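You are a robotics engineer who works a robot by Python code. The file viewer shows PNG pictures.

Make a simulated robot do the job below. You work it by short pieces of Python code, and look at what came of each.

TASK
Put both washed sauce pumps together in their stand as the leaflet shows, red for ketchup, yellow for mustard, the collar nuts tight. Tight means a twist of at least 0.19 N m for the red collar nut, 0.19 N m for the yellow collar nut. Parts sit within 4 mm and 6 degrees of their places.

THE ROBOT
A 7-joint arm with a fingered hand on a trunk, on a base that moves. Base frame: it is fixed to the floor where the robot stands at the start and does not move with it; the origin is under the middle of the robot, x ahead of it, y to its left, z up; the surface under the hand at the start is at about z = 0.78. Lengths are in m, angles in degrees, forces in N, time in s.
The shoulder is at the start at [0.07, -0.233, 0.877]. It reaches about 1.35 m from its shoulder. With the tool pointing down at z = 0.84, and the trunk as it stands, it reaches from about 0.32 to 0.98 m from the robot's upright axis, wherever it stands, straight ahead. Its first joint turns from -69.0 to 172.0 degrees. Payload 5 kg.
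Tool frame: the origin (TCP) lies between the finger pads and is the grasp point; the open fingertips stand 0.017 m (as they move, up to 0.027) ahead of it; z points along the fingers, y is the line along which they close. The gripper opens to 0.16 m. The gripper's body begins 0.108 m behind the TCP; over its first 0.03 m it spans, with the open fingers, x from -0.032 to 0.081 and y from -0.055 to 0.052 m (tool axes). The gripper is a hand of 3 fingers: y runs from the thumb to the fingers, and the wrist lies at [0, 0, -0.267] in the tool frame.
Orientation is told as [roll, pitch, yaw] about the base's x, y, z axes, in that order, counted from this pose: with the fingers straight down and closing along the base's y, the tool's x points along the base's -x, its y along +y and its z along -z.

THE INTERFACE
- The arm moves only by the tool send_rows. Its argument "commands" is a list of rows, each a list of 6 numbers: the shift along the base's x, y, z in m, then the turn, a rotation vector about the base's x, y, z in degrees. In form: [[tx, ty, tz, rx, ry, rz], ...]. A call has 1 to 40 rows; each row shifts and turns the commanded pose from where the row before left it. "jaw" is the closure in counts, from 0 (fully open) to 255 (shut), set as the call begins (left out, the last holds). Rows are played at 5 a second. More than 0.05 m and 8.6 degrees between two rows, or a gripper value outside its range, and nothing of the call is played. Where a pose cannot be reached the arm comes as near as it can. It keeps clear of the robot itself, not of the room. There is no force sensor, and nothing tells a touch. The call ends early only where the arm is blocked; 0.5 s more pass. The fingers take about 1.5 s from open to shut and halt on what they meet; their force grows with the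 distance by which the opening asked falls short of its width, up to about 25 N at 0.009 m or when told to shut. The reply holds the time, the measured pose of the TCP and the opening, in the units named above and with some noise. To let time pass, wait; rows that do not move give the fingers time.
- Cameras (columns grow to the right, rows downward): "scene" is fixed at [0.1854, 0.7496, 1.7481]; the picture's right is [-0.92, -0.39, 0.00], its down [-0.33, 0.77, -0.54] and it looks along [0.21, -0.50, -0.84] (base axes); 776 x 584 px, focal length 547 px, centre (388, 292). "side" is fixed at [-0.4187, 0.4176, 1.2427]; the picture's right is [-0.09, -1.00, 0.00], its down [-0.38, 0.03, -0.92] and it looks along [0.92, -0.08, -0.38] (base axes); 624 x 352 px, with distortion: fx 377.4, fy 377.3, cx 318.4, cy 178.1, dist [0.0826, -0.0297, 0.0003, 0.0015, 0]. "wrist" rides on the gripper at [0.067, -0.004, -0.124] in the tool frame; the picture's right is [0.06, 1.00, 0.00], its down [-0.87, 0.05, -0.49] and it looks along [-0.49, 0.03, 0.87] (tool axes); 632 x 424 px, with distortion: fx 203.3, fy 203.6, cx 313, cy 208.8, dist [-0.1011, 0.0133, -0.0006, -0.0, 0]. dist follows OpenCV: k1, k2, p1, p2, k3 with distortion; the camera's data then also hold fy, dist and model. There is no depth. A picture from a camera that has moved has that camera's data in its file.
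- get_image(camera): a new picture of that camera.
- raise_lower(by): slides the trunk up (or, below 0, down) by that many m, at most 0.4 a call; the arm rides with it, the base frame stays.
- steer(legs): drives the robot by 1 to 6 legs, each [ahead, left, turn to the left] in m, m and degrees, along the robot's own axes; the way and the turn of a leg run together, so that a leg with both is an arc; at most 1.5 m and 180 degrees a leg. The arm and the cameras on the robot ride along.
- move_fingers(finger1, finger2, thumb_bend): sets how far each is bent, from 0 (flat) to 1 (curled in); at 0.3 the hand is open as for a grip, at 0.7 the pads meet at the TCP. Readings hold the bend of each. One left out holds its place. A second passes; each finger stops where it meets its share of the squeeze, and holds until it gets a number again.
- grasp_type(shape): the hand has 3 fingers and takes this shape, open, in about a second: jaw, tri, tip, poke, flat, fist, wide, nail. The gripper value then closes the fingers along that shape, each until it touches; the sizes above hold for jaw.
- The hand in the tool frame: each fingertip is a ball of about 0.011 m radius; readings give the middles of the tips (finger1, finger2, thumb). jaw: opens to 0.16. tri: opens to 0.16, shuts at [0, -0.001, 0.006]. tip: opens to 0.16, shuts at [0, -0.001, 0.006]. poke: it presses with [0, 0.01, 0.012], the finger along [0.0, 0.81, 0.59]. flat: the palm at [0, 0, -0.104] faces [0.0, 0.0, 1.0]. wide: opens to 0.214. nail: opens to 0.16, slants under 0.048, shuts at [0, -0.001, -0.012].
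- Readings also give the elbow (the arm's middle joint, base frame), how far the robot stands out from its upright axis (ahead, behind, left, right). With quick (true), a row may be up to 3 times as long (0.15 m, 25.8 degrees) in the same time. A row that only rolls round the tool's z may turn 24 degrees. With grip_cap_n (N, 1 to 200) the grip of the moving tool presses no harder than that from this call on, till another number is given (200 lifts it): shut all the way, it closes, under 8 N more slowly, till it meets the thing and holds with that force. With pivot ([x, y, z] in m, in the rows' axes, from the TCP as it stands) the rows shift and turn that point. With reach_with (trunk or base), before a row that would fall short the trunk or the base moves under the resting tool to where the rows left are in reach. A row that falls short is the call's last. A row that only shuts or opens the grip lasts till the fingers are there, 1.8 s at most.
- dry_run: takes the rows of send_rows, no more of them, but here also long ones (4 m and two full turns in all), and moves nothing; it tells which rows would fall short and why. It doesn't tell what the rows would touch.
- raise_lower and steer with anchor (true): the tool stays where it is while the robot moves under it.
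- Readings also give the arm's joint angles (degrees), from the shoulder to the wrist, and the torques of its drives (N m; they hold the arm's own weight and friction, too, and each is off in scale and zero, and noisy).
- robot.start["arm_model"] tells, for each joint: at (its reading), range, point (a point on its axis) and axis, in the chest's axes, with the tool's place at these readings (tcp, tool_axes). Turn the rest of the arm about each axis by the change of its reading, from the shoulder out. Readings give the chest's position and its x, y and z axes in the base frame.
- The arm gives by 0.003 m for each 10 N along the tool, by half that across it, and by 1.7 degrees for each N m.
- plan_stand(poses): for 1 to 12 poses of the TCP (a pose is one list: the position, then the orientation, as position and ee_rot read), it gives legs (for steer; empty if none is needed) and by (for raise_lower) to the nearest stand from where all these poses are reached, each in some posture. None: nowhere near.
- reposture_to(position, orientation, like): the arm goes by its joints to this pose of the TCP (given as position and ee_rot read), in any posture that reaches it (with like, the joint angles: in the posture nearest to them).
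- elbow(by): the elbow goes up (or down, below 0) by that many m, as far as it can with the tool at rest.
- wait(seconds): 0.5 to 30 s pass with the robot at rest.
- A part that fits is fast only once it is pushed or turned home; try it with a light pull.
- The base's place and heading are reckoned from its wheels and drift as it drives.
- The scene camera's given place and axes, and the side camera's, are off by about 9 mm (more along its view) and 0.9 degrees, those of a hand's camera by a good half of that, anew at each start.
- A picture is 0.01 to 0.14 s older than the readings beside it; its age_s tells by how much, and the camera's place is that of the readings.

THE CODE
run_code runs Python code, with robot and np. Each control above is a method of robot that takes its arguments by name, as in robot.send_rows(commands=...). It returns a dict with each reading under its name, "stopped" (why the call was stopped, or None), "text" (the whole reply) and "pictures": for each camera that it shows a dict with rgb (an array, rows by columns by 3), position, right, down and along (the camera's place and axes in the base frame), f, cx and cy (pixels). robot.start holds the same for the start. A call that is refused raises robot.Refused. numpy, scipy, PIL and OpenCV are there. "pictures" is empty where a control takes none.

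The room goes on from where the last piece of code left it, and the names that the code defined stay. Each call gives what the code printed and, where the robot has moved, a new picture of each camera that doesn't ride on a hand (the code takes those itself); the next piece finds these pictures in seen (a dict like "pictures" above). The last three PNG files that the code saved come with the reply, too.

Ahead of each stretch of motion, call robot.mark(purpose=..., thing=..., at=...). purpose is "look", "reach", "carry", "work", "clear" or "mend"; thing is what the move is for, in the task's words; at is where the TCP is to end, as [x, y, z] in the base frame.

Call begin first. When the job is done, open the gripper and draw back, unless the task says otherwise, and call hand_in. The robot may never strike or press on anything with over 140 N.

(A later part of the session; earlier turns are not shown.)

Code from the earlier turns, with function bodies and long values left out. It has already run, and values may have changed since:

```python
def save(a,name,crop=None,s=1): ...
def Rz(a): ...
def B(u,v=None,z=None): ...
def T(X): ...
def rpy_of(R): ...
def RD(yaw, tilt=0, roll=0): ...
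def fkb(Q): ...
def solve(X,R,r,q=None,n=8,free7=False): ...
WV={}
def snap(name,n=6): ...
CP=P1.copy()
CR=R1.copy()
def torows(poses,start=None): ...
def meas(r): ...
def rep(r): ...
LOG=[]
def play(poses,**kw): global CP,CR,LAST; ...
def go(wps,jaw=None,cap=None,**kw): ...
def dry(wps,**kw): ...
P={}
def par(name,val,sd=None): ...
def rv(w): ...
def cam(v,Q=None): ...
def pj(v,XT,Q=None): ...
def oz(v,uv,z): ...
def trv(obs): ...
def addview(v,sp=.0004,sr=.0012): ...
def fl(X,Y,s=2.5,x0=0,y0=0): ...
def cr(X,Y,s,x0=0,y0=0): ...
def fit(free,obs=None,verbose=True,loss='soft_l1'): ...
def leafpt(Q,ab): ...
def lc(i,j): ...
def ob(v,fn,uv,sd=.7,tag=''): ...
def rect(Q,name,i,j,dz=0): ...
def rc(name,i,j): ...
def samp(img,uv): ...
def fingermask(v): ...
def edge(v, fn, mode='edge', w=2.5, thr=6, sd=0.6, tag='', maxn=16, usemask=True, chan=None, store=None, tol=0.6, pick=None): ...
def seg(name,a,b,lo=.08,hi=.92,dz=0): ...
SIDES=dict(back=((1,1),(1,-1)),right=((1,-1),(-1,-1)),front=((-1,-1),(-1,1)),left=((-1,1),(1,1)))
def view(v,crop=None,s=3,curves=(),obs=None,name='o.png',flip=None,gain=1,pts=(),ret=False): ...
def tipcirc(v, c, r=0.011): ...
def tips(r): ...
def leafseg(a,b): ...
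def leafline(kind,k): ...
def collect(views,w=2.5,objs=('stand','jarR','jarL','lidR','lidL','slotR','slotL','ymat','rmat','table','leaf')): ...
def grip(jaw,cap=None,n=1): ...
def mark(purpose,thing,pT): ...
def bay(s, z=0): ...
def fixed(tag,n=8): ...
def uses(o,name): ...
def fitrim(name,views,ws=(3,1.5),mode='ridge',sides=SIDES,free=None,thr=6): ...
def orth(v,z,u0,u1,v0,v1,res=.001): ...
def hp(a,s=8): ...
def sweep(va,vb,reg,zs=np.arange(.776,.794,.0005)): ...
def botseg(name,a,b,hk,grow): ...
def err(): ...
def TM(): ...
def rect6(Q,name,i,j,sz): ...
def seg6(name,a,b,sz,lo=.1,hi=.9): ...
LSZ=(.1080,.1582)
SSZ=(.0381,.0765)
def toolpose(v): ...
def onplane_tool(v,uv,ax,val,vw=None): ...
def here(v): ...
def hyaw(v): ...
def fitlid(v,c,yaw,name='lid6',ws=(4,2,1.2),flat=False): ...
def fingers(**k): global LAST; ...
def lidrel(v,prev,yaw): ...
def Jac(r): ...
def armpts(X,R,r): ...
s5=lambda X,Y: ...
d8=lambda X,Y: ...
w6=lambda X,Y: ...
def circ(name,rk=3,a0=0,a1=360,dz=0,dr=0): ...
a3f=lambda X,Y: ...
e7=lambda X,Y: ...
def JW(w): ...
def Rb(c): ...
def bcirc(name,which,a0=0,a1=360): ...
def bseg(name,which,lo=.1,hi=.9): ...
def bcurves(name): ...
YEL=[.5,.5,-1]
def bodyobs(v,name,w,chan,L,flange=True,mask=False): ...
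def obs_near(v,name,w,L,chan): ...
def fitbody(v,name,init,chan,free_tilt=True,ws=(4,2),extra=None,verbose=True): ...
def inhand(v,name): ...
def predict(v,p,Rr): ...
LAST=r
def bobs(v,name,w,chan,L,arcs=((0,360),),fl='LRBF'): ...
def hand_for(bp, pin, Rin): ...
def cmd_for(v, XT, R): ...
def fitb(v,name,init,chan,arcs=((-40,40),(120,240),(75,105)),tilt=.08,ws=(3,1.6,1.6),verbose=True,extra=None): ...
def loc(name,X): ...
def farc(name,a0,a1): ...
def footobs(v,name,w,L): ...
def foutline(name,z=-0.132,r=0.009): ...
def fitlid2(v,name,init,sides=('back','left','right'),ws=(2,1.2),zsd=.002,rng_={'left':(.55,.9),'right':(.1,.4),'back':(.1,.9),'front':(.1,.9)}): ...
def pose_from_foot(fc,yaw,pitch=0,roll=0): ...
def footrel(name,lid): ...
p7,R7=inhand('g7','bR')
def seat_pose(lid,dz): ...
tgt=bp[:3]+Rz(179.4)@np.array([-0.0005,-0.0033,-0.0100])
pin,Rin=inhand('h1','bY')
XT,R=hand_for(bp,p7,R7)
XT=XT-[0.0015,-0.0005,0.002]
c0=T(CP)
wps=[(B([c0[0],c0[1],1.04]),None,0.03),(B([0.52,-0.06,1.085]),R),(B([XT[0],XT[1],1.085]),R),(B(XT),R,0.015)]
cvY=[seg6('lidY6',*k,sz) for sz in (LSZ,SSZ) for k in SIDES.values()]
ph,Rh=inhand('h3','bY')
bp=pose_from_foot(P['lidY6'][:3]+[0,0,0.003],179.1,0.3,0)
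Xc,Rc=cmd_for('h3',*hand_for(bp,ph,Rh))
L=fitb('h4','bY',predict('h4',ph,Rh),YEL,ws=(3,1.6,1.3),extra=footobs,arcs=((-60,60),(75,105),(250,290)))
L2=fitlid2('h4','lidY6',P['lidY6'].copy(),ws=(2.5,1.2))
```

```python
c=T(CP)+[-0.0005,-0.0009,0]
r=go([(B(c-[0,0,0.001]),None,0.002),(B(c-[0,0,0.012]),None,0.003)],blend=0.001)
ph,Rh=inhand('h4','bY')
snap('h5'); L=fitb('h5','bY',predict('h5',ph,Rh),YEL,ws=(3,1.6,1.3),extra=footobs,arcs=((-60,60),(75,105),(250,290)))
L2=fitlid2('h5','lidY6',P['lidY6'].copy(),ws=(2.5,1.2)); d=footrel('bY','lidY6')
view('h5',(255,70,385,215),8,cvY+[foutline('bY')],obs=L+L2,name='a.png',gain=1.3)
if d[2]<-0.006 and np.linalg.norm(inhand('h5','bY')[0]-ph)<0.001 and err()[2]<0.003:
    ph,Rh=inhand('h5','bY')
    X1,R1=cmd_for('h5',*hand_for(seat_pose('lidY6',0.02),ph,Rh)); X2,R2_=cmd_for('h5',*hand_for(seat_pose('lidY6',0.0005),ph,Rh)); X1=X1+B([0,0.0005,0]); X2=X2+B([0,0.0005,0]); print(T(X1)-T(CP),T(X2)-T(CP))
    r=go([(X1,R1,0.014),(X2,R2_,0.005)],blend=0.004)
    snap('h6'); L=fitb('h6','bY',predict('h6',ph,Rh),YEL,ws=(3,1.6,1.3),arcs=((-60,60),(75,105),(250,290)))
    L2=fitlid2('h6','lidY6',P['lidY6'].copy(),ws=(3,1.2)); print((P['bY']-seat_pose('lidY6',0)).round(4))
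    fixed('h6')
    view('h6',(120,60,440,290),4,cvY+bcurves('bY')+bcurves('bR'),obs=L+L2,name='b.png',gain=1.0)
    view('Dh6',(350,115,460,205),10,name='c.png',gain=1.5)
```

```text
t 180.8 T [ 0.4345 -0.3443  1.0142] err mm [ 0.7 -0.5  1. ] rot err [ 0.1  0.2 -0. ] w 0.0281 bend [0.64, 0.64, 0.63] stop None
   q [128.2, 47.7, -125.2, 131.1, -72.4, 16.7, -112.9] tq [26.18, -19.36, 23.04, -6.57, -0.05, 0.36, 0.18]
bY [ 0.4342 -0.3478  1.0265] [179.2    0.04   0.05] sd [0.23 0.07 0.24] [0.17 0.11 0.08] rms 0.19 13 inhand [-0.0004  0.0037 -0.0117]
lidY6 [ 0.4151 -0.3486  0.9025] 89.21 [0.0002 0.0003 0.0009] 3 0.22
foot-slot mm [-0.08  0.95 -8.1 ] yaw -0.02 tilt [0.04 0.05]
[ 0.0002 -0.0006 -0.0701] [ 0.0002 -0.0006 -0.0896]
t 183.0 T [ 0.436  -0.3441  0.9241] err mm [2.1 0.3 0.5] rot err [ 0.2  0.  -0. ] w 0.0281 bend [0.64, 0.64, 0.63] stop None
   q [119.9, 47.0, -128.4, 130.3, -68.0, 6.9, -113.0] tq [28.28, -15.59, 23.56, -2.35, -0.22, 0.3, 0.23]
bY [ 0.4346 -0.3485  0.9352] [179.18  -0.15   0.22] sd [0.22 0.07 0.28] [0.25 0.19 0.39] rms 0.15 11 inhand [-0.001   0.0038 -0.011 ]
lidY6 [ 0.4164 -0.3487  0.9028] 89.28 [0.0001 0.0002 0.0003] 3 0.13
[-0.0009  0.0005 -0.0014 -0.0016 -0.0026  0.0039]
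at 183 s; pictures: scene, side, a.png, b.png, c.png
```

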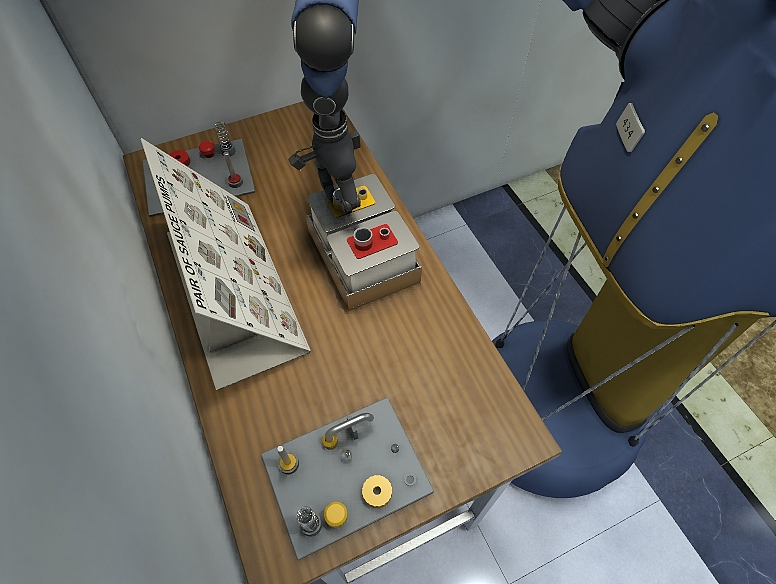

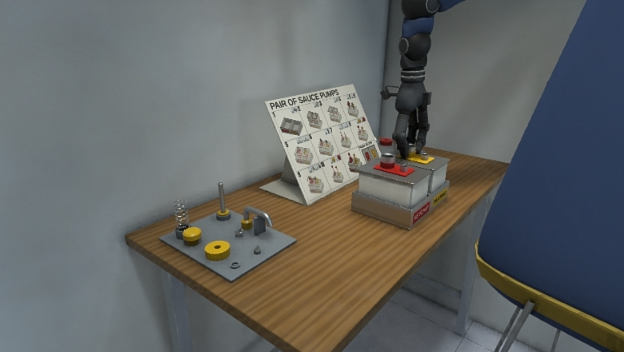

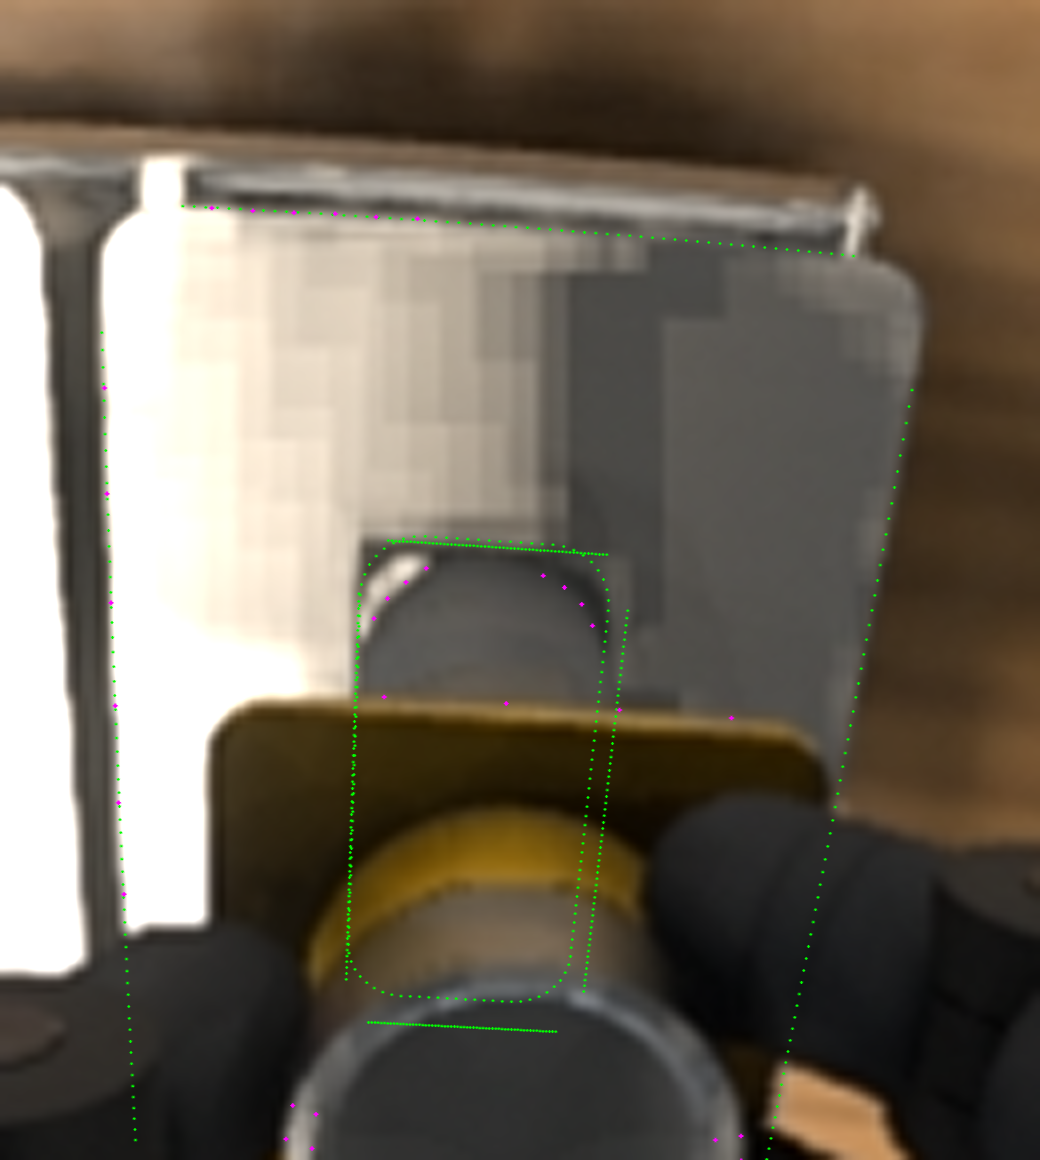

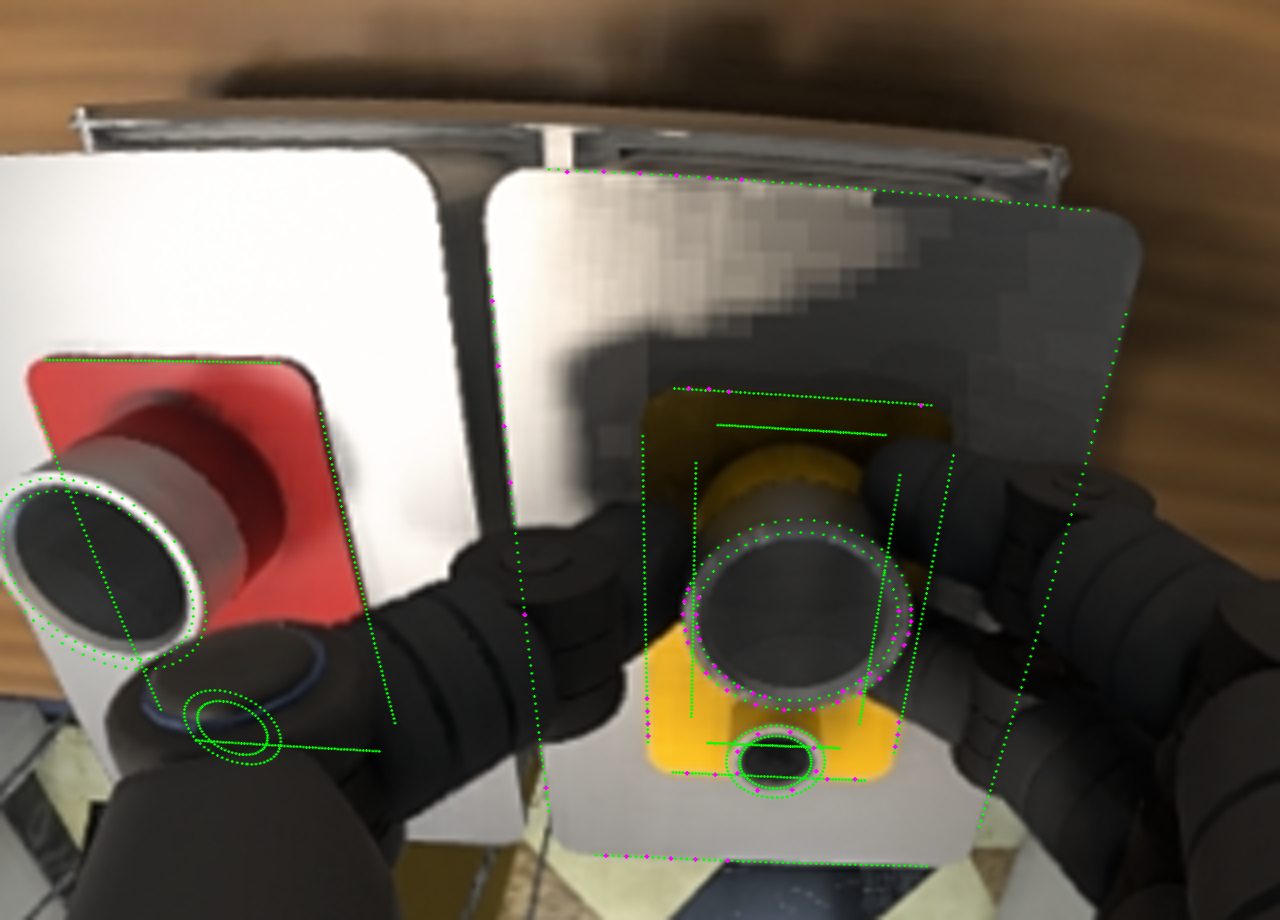

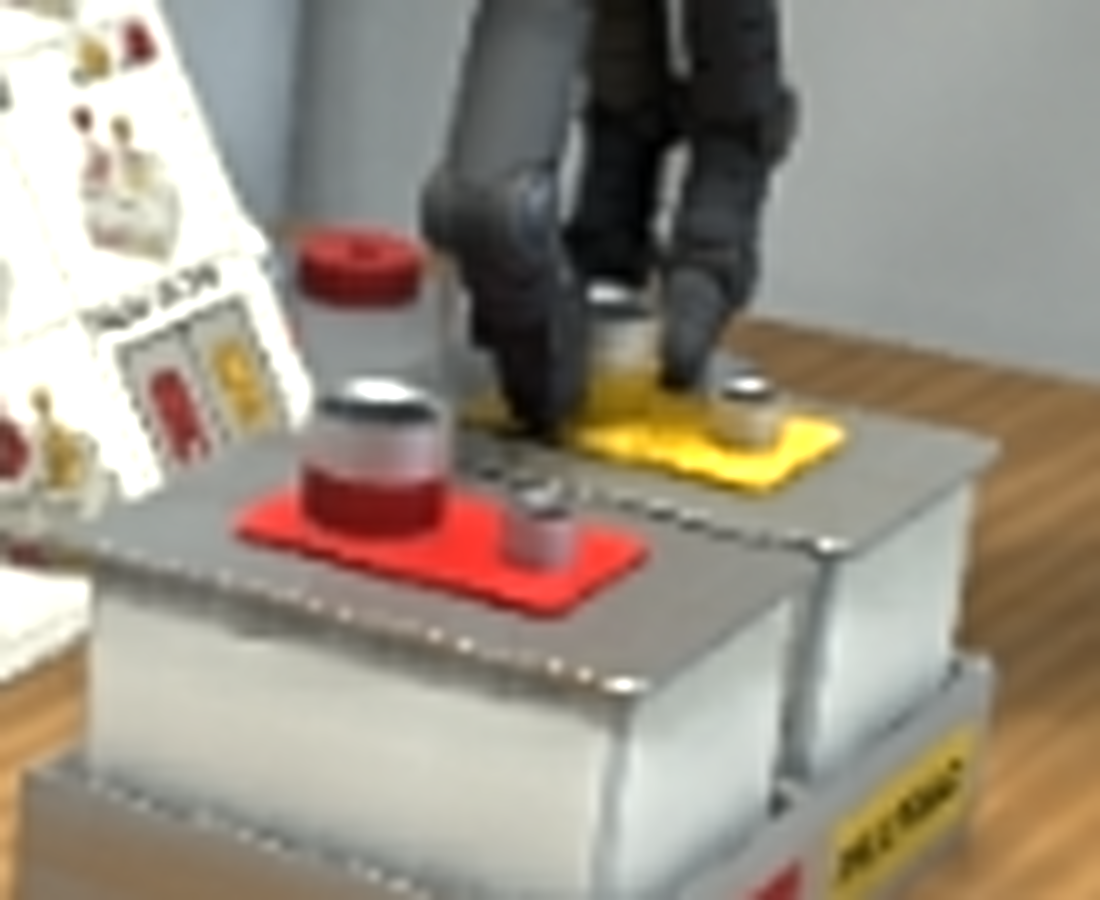

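```python
for i,(X,R,r) in enumerate(LOG):
    if r['grip_width']<0.03: print(i,r['t'],r['grip_width'],r['bend'],r['fingertips'],[ (k,r[k]) for k in r if 'shape' in k or 'grasp' in k])
print(LAST.keys())
view('Sh6',(315,420,425,510),10,name='a.png',gain=1.2)
view('Dh6',(190,195,290,280),11,name='b.png',gain=1.4)
ims=[view('h0',(262,222,332,262),14,gain=1.3,ret=True),view('g0',(255,240,325,280),14,gain=1.5,ret=True)]
save(np.vstack(ims),'c.png')
```

```text
20 60.7 0.0126 [0.72, 0.72, 0.58] [[0.0154, 0.0147, -0.0121], [-0.0149, 0.0147, -0.0119], [-0.0003, -0.0194, -0.0129]] [('shape', 'nail')]
59 147.3 0.0272 [0.64, 0.63, 0.63] [[0.0149, 0.0222, 0.005], [-0.0154, 0.0243, 0.0058], [0.0002, -0.0236, 0.0038]] [('shape', 'wide')]
60 149.4 0.0271 [0.64, 0.63, 0.63] [[0.0149, 0.0222, 0.005], [-0.0154, 0.0243, 0.0058], [0.0002, -0.0236, 0.0038]] [('shape', 'wide')]
62 152.8 0.0266 [0.64, 0.64, 0.63] [[0.0147, 0.023, 0.0065], [-0.015, 0.0228, 0.0058], [0.0005, -0.0252, 0.0036]] [('shape', 'wide')]
63 159.7 0.0259 [0.65, 0.64, 0.63] [[0.0154, 0.0216, 0.0065], [-0.015, 0.0228, 0.0058], [0.0, -0.0244, 0.0045]] [('shape', 'wide')]
64 160.8 0.0259 [0.65, 0.64, 0.63] [[0.0154, 0.0216, 0.0065], [-0.015, 0.0228, 0.0058], [0.0, -0.0244, 0.0045]] [('shape', 'wide')]
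65 162.2 0.0258 [0.65, 0.64, 0.63] [[0.0154, 0.0216, 0.0065], [-0.015, 0.0228, 0.0058], [0.0, -0.0244, 0.0045]] [('shape', 'wide')]
66 164.6 0.0254 [0.65, 0.64, 0.63] [[0.0154, 0.0216, 0.0065], [-0.015, 0.0228, 0.0058], [0.0, -0.0244, 0.0045]] [('shape', 'wide')]
70 172.8 0.0275 [0.64, 0.64, 0.63] [[0.0154, 0.0216, 0.0064], [-0.0148, 0.0232, 0.0055], [-0.0006, -0.0252, 0.0042]] [('shape', 'wide')]
71 178.4 0.0281 [0.64, 0.64, 0.63] [[0.0154, 0.0216, 0.0064], [-0.0148, 0.0232, 0.0055], [0.0007, -0.0242, 0.0043]] [('shape', 'wide')]
72 179.6 0.0281 [0.64, 0.64, 0.63] [[0.0154, 0.0216, 0.0064], [-0.0148, 0.0232, 0.0055], [0.0007, -0.0242, 0.0043]] [('shape', 'wide')]
73 180.8 0.0281 [0.64, 0.64, 0.63] [[0.0154, 0.0216, 0.0064], [-0.0148, 0.0232, 0.0055], [0.0007, -0.0242, 0.0043]] [('shape', 'wide')]
74 183.0 0.0281 [0.64, 0.64, 0.63] [[0.0154, 0.0216, 0.0064], [-0.0148, 0.0232, 0.0055], [0.0007, -0.0242, 0.0043]] [('shape', 'wide')]
dict_keys(['stopped', 'text', 't', 'position', 'ee_rot', 'grip_width', 'shape', 'bend', 'fingertips', 'joint angles', 'joint torques', 'elbow', "joints allow a turn about the tool's z of", 'trunk travel left (down, up)', 'robot x, y, heading', 'stands out', 'chest position', 'chest axes', 'pictures'])
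at 183 s; pictures: a.png, b.png, c.png
```

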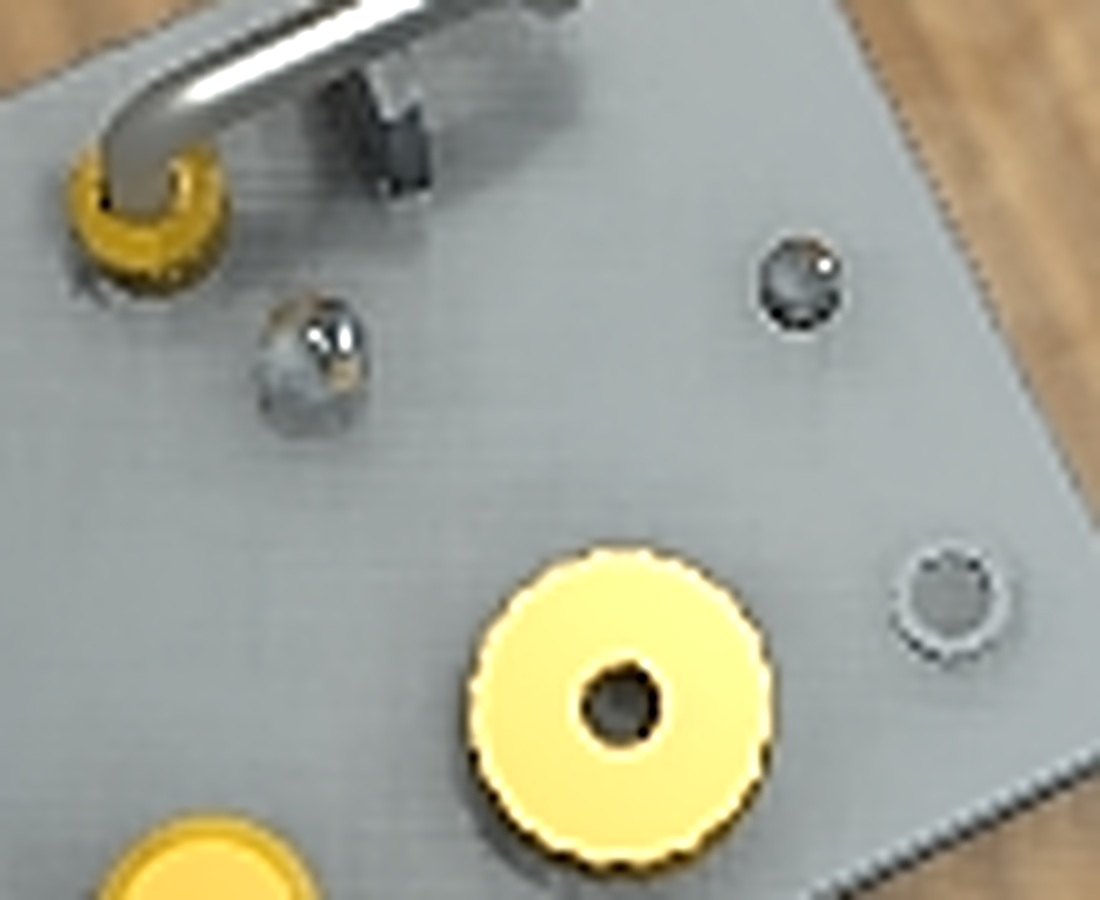

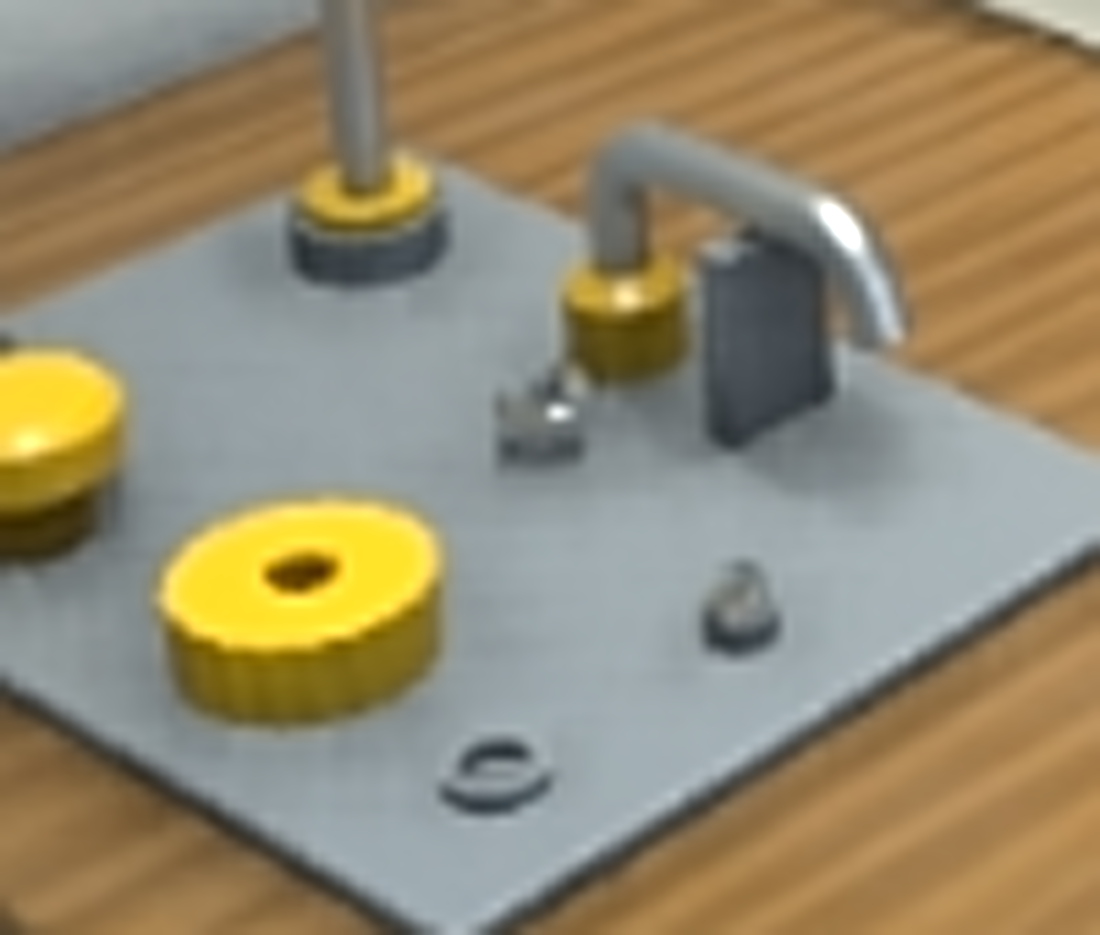

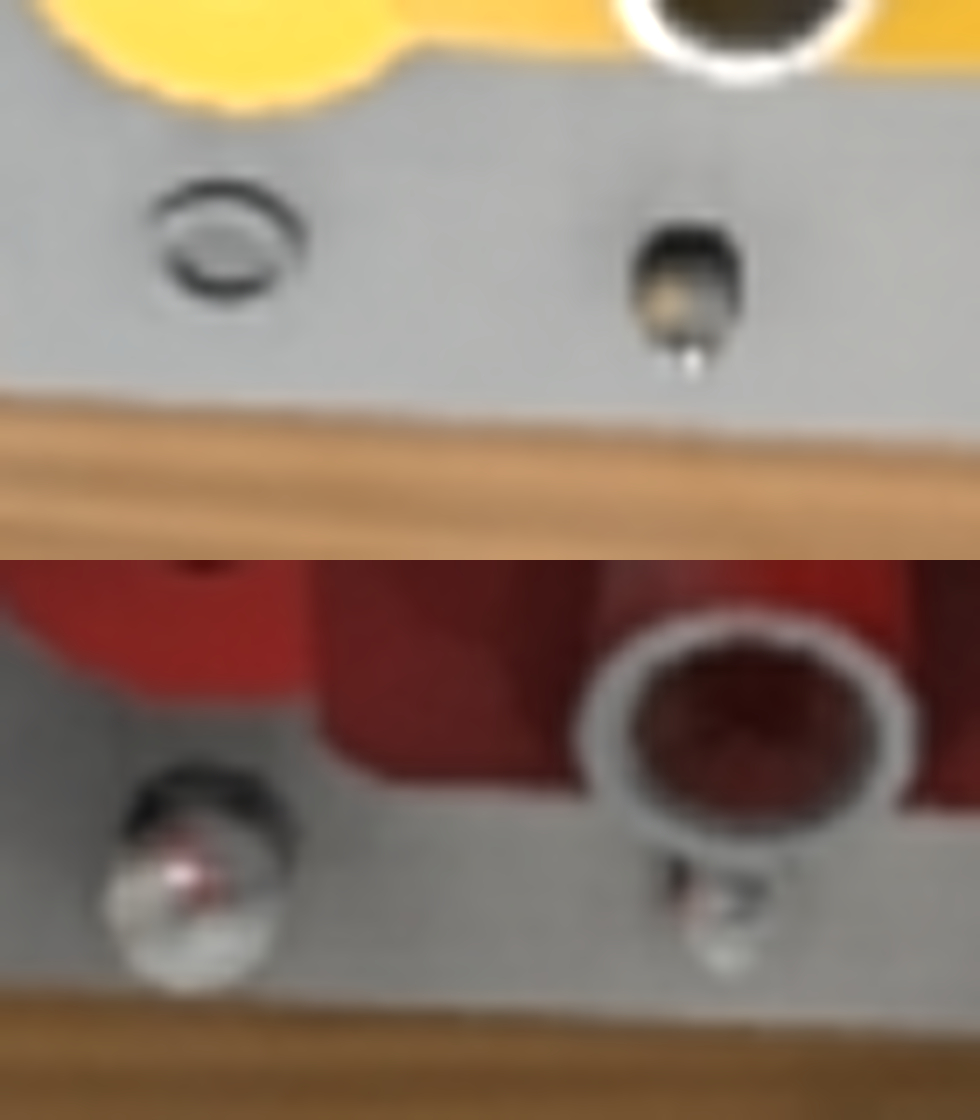

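```python
print(list(WV.keys()))
for i in range(15,30): r=LOG[i][2]; print(i,r['t'],r['shape'],r['grip_width'],r['fingertips'])
print(robot.start['text'][:3000])
```

```text
['a0', 'a1', 'a2', 'a3', 'S', 'D', 'w0', 'D0', 'Dn', 'a4', 'a5', 'a6', 'S6', 'D6', 'a7', 'a8', 'a9', 'S9', 'D9', 'b0', 'Sb0', 'Db0', 'b1', 'Sb1', 'Db1', 'b2', 'Sb2', 'Db2', 'b3', 'b4', 'Sb4', 'Db4', 'b5', 'b6', 'Sb6', 'Db6', 'b7', 'Sb7', 'Db7', 'b8', 'Sb8', 'Db8', 'b9', 'Sb9', 'Db9', 'c0', 'c1', 'c2', 'Sc2', 'Dc2', 'c3', 'c4', 'c5', 'Sc5', 'Dc5', 'c6', 'Sc6', 'Dc6', 'c7', 'Sc7', 'Dc7', 'c8', 'Sc8', 'Dc8', 'c9', 'd0', 'Sd0', 'Dd0', 'd1', 'Sd1', 'Dd1', 'd2', 'd3', 'Sd3', 'Dd3', 'd4', 'd5', 'd6', 'Sd6', 'Dd6', 'd7', 'Sd7', 'Dd7', 'd8', 'd9', 'Sd9', 'Dd9', 'e0', 'e1', 'e2', 'e3', 'Se3', 'De3', 'e4', 'Se4', 'De4', 'e5', 'Se5', 'De5', 'e6', 'e7', 'Se7', 'De7', 'e8', 'e9', 'f0', 'f1', 'f2', 'f3', 'Sf3', 'Df3', 'f4', 'Sf4', 'Df4', 'f5', 'f6', 'Sf6', 'Df6', 'Sx0', 'Dx0', 'g0', 'g1', 'g2', 'Sg2', 'Dg2', 'g3', 'g4', 'g5', 'g6', 'Sg6', 'Dg6', 'g7', 'Sg7', 'Dg7', 'g8', 'Sg8', 'Dg8', 'g9', 'Sg9', 'Dg9', 'h0', 'h1', 'h2', 'h3', 'Sh3', 'Dh3', 'h4', 'h5', 'h6', 'Sh6', 'Dh6']
15 51.3 wide 0.1333 [[0.0144, 0.076, 0.0065], [-0.0146, 0.0772, 0.0056], [0.0006, -0.0788, 0.005]]
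16 56.0 nail 0.0471 [[0.015, 0.0323, -0.0119], [-0.0148, 0.0333, -0.0119], [0.0, -0.0346, -0.0129]]
17 57.6 nail 0.0439 [[0.015, 0.0323, -0.0119], [-0.0148, 0.0333, -0.0119], [0.0005, -0.0343, -0.0131]]
18 58.1 nail 0.0438 [[0.015, 0.0323, -0.0119], [-0.0148, 0.0333, -0.0119], [0.0005, -0.0343, -0.0131]]
19 59.2 nail 0.0345 [[0.0153, 0.0287, -0.0127], [-0.0145, 0.0294, -0.0116], [0.0002, -0.0265, -0.0133]]
20 60.7 nail 0.0126 [[0.0154, 0.0147, -0.0121], [-0.0149, 0.0147, -0.0119], [-0.0003, -0.0194, -0.0129]]
21 64.1 nail 0.0844 [[0.0146, 0.0532, 0.0063], [-0.0157, 0.0523, 0.0061], [0.0006, -0.0538, 0.0053]]
22 66.7 wide 0.1657 [[0.0154, 0.0959, 0.0036], [-0.0146, 0.0956, 0.0039], [0.0009, -0.0958, 0.0021]]
23 68.5 wide 0.1525 [[0.0148, 0.0831, 0.0074], [-0.0151, 0.0835, 0.0065], [-0.0001, -0.0908, 0.0044]]
24 71.4 wide 0.1529 [[0.0143, 0.0829, 0.0074], [-0.0153, 0.0816, 0.007], [-0.0001, -0.0908, 0.0044]]
25 73.3 wide 0.1753 [[0.0146, 0.0973, 0.0021], [-0.0152, 0.0979, 0.002], [-0.0001, -0.1001, -0.0002]]
26 74.0 wide 0.1753 [[0.0146, 0.0973, 0.0021], [-0.0152, 0.0979, 0.002], [-0.0001, -0.1001, -0.0002]]
27 75.5 wide 0.1559 [[0.0153, 0.0848, 0.0072], [-0.0151, 0.0853, 0.0068], [0.0001, -0.09, 0.005]]
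28 76.6 wide 0.1388 [[0.015, 0.0673, 0.0097], [-0.0141, 0.0677, 0.0102], [-0.0004, -0.0667, 0.0114]]
29 82.0 wide 0.0662 [[0.0147, 0.0419, 0.0067], [-0.0147, 0.0429, 0.0071], [-0.0002, -0.0468, 0.0054]]
t: 0.0
position: [0.2065, 0.4337, 1.2024]
ee_rot: [-0.1, 0.1, 0.0]
grip_width: 0.1603
shape: jaw
bend: [0.3, 0.3, 0.3]
fingertips: [[0.0153, 0.0898, 0.0071], [-0.0146, 0.0899, 0.0064], [0.0002, -0.092, 0.0047]]
joint angles: [169.5, -16.6, -103.2, 67.9, 61.2, 97.5, -131.7]
joint torques: [8.35, 48.87, 3.96, -21.98, 0.0, 0.32, 0.22]
elbow: [0.1757, -0.0372, 1.3938]
trunk travel left (down, up): [-0.267, 0.673]
robot x, y, heading: [-0.0018, -0.0019, 0.0]
stands out: [0.346, 0.28, 0.536, 0.319]
chest position: [0.0008, 0.0008, 0.8775]
chest axes: [[1.0, 0.0, -0.0016], [0.0, 1.0, -0.0003], [0.0016, 0.0003, 1.0]]
at 183 s; pictures: none, as the robot has not moved
```

```python
ims=[view(v,(230,130,410,290),3.3,gain=1.8,ret=True) for v in ('b2','b3','b4','b5','b6','b7')]
save(np.vstack([np.hstack(ims[:3]),np.hstack(ims[3:])]),'a.png')
view('b5',(260,160,380,270),9,gain=2.2,name='b.png')
```

```text
at 183 s; pictures: a.png, b.png
```

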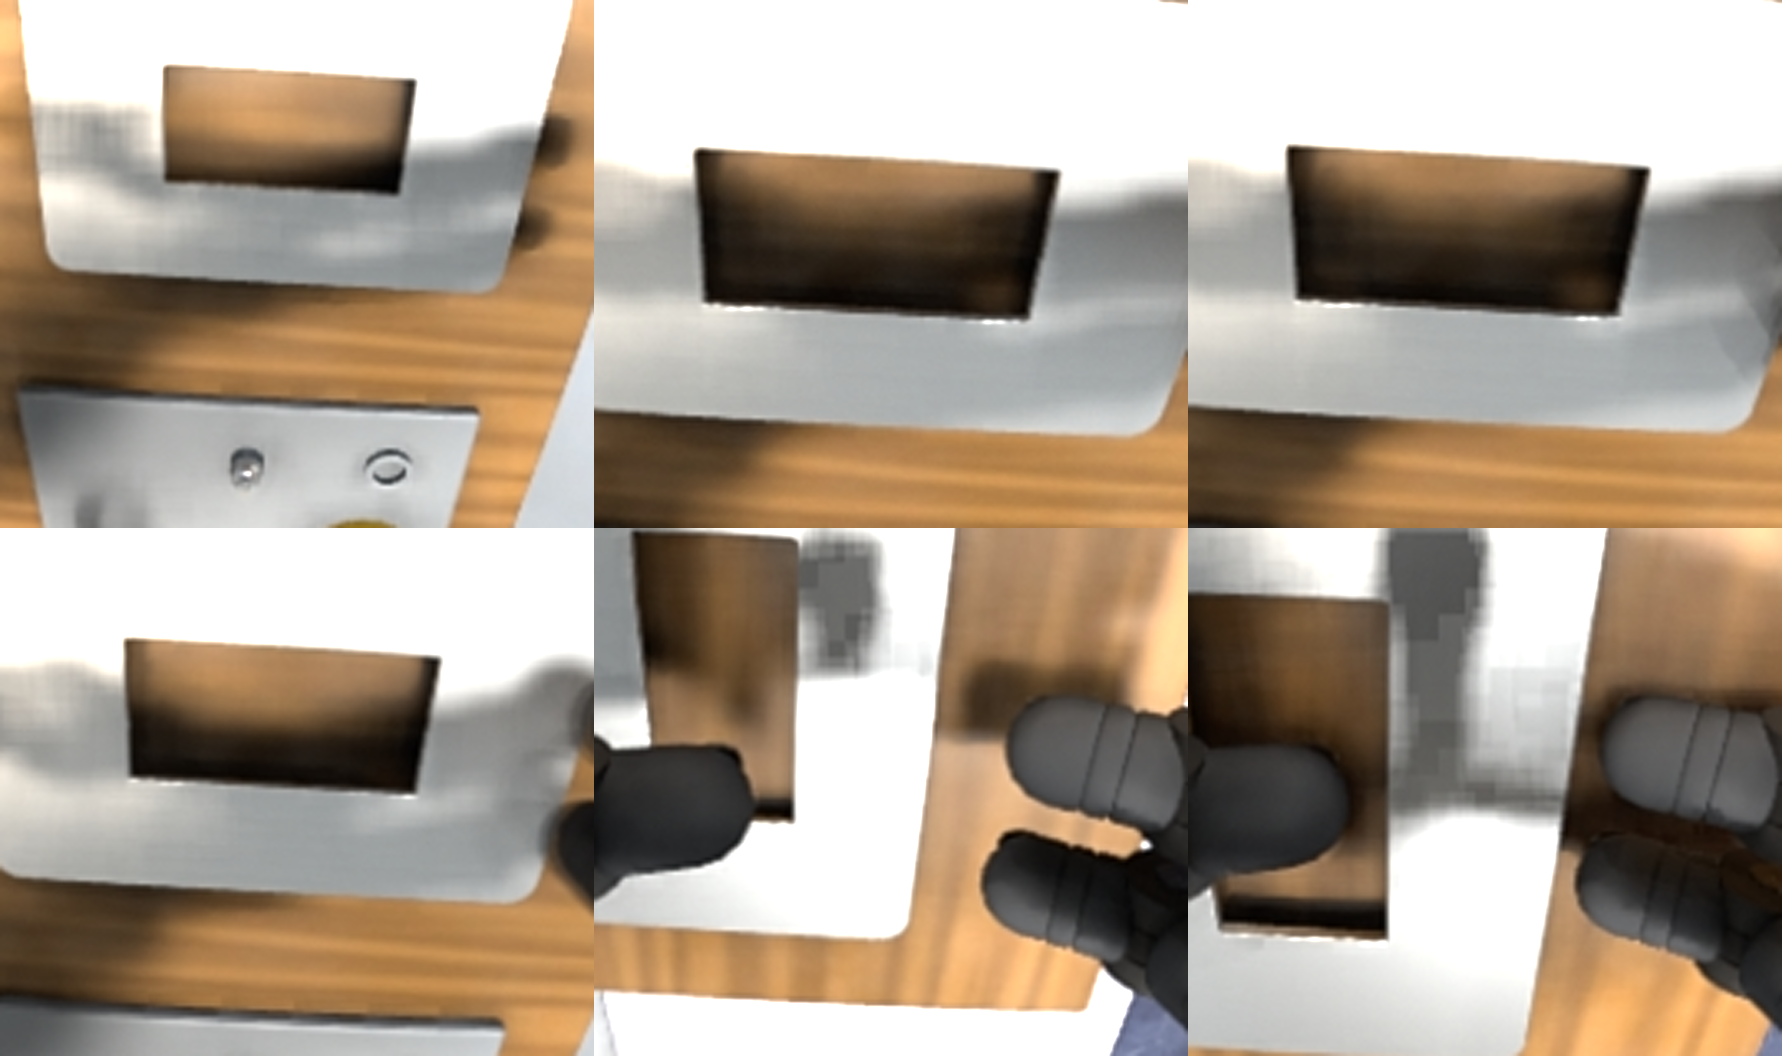

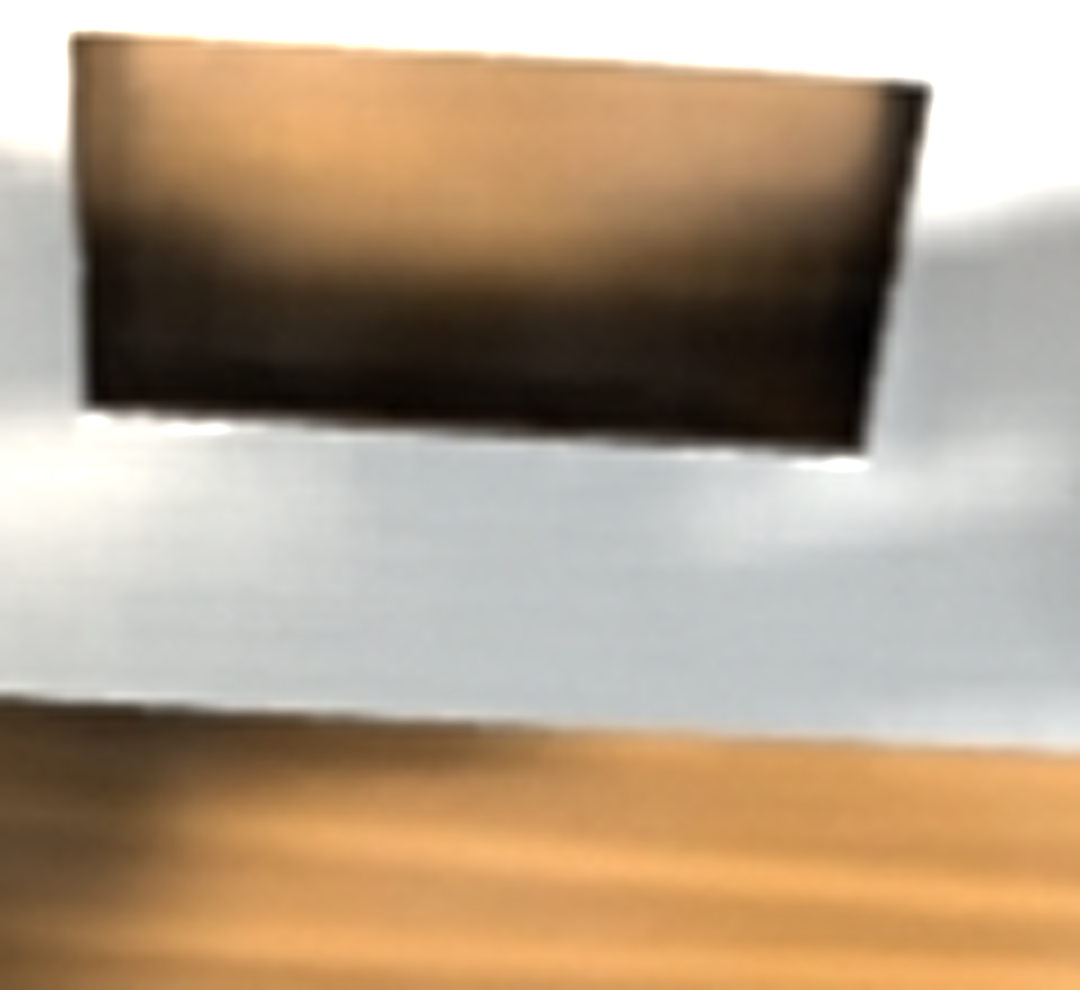

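```python
c0=T(CP); bb=np.array([0.7676,-0.7612,0.8015]); h=np.r_[bb[:2]+Rz(-8)[:2,:2]@[0,-0.004],0.85]
wps=[(B(c0+[0,0,0.05]),RD(178),0.03),(B([0.50,-0.52,1.0]),RD(95)),(B([0.66,-0.72,0.98]),RD(15)),(B([h[0],h[1],0.92]),RD(-8)),(B(h),RD(-8),0.025)]
dry(wps)
mark('clear','yellow pump body',c0+[0,0,0.05])
r=play([(CP,CR)]*2,jaw=JW(0.055))
mark('reach','big ball',[h[0],h[1],0.8075])
r=go(wps,blend=[0.025,0.08,0.08,0.03])
snap('i0'); fixed('i0')
view('i0',(200,60,440,290),5,[tipcirc('i0',bb,0.0095)],name='a.png',gain=1.3)
```

```text
31 rows: every row is in reach
fingertips at the last pose, as now bent (base frame): [[1.058, 0.056, 0.845], [1.081, 0.076, 0.845], [1.099, 0.03, 0.847]]
t 184.4 T [ 0.4364 -0.3439  0.924 ] err mm [2.4 0.5 0.4] rot err [-0.   0.1  0.1] w 0.0564 bend [0.56, 0.56, 0.56] stop None
   q [119.8, 46.9, -128.4, 130.2, -68.0, 7.0, -113.1] tq [26.8, -14.8, 21.67, -2.67, -0.15, 0.38, 0.19]
t 191.1 T [ 0.77   -0.7659  0.8493] err mm [ 3.  -0.7 -0.7] rot err [ 0.1 -0.1  0.1] w 0.0562 bend [0.56, 0.56, 0.56] stop None
   q [95.3, 33.2, -127.2, 35.2, -71.9, 30.0, 2.5] tq [41.69, -2.81, 12.6, -10.93, 0.04, 0.32, 0.27]
at 191 s; pictures: scene, side, a.png
```

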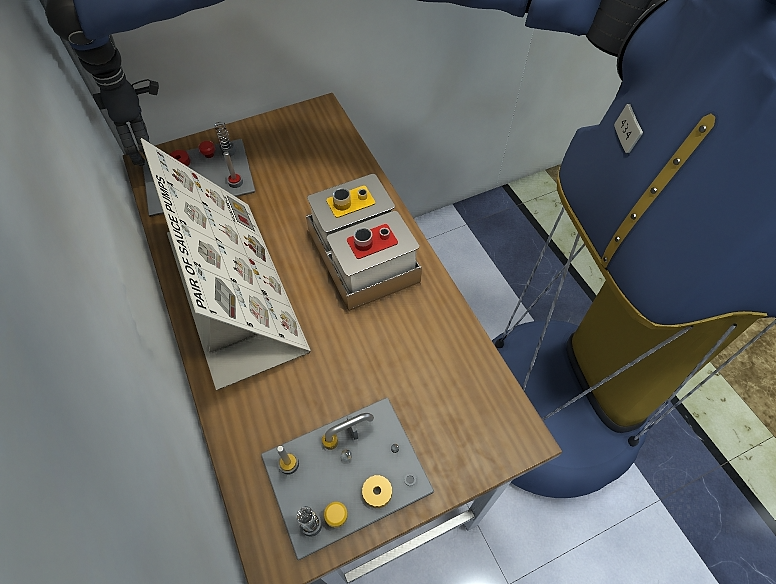

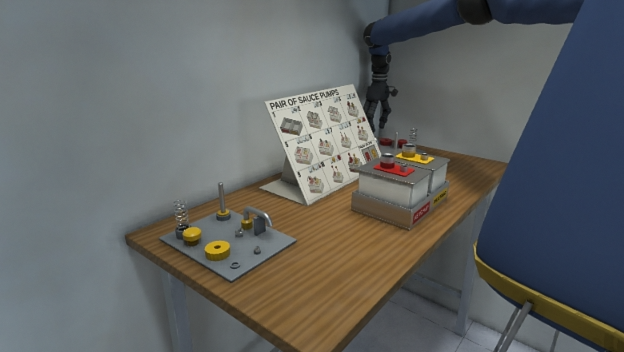

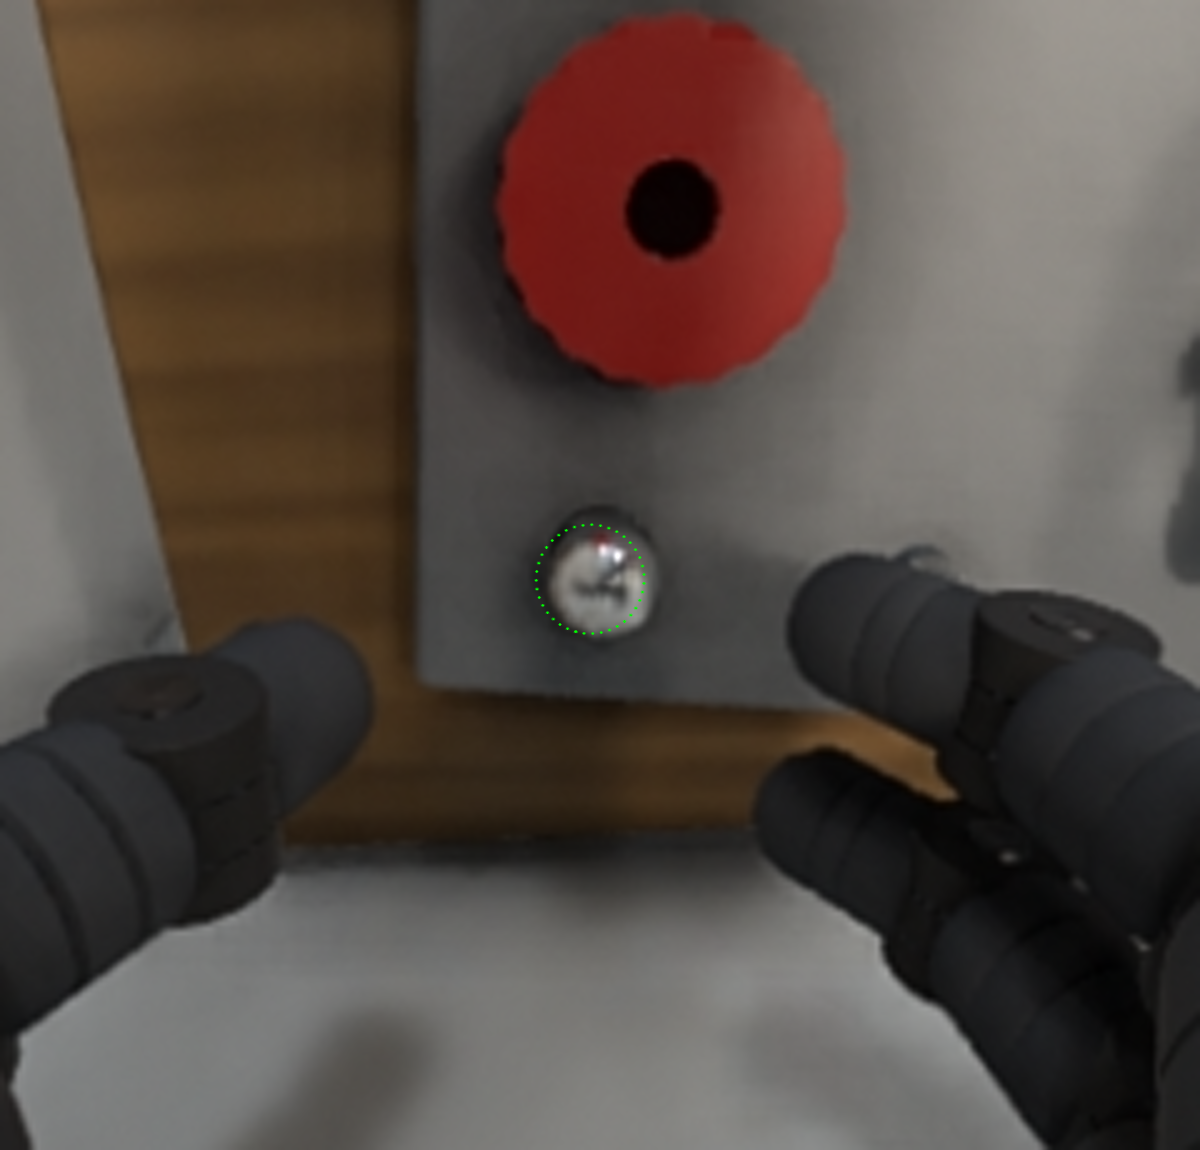

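```python
view('i0',None,2.4,name='a.png',gain=1.2)
ims=[]
for v in ('f6','g0','g2','i0'):
    row=[]
    for c in (bb,np.array([0.775,-0.7007,0.7997])):
        q=pj(v,c).ravel(); x0,y0=int(q[0])-17,int(q[1])-17; print(v,x0,y0)
        row.append(view(v,(x0,y0,x0+34,y0+34),12,gain=1.6,ret=True))
    ims.append(np.vstack(row))
save(np.hstack(ims),'b.png')
```

```text
f6 258 228
f6 293 229
g0 251 246
g0 289 247
g2 255 233
g2 291 234
i0 300 158
i0 367 161
at 191 s; pictures: a.png, b.png
```

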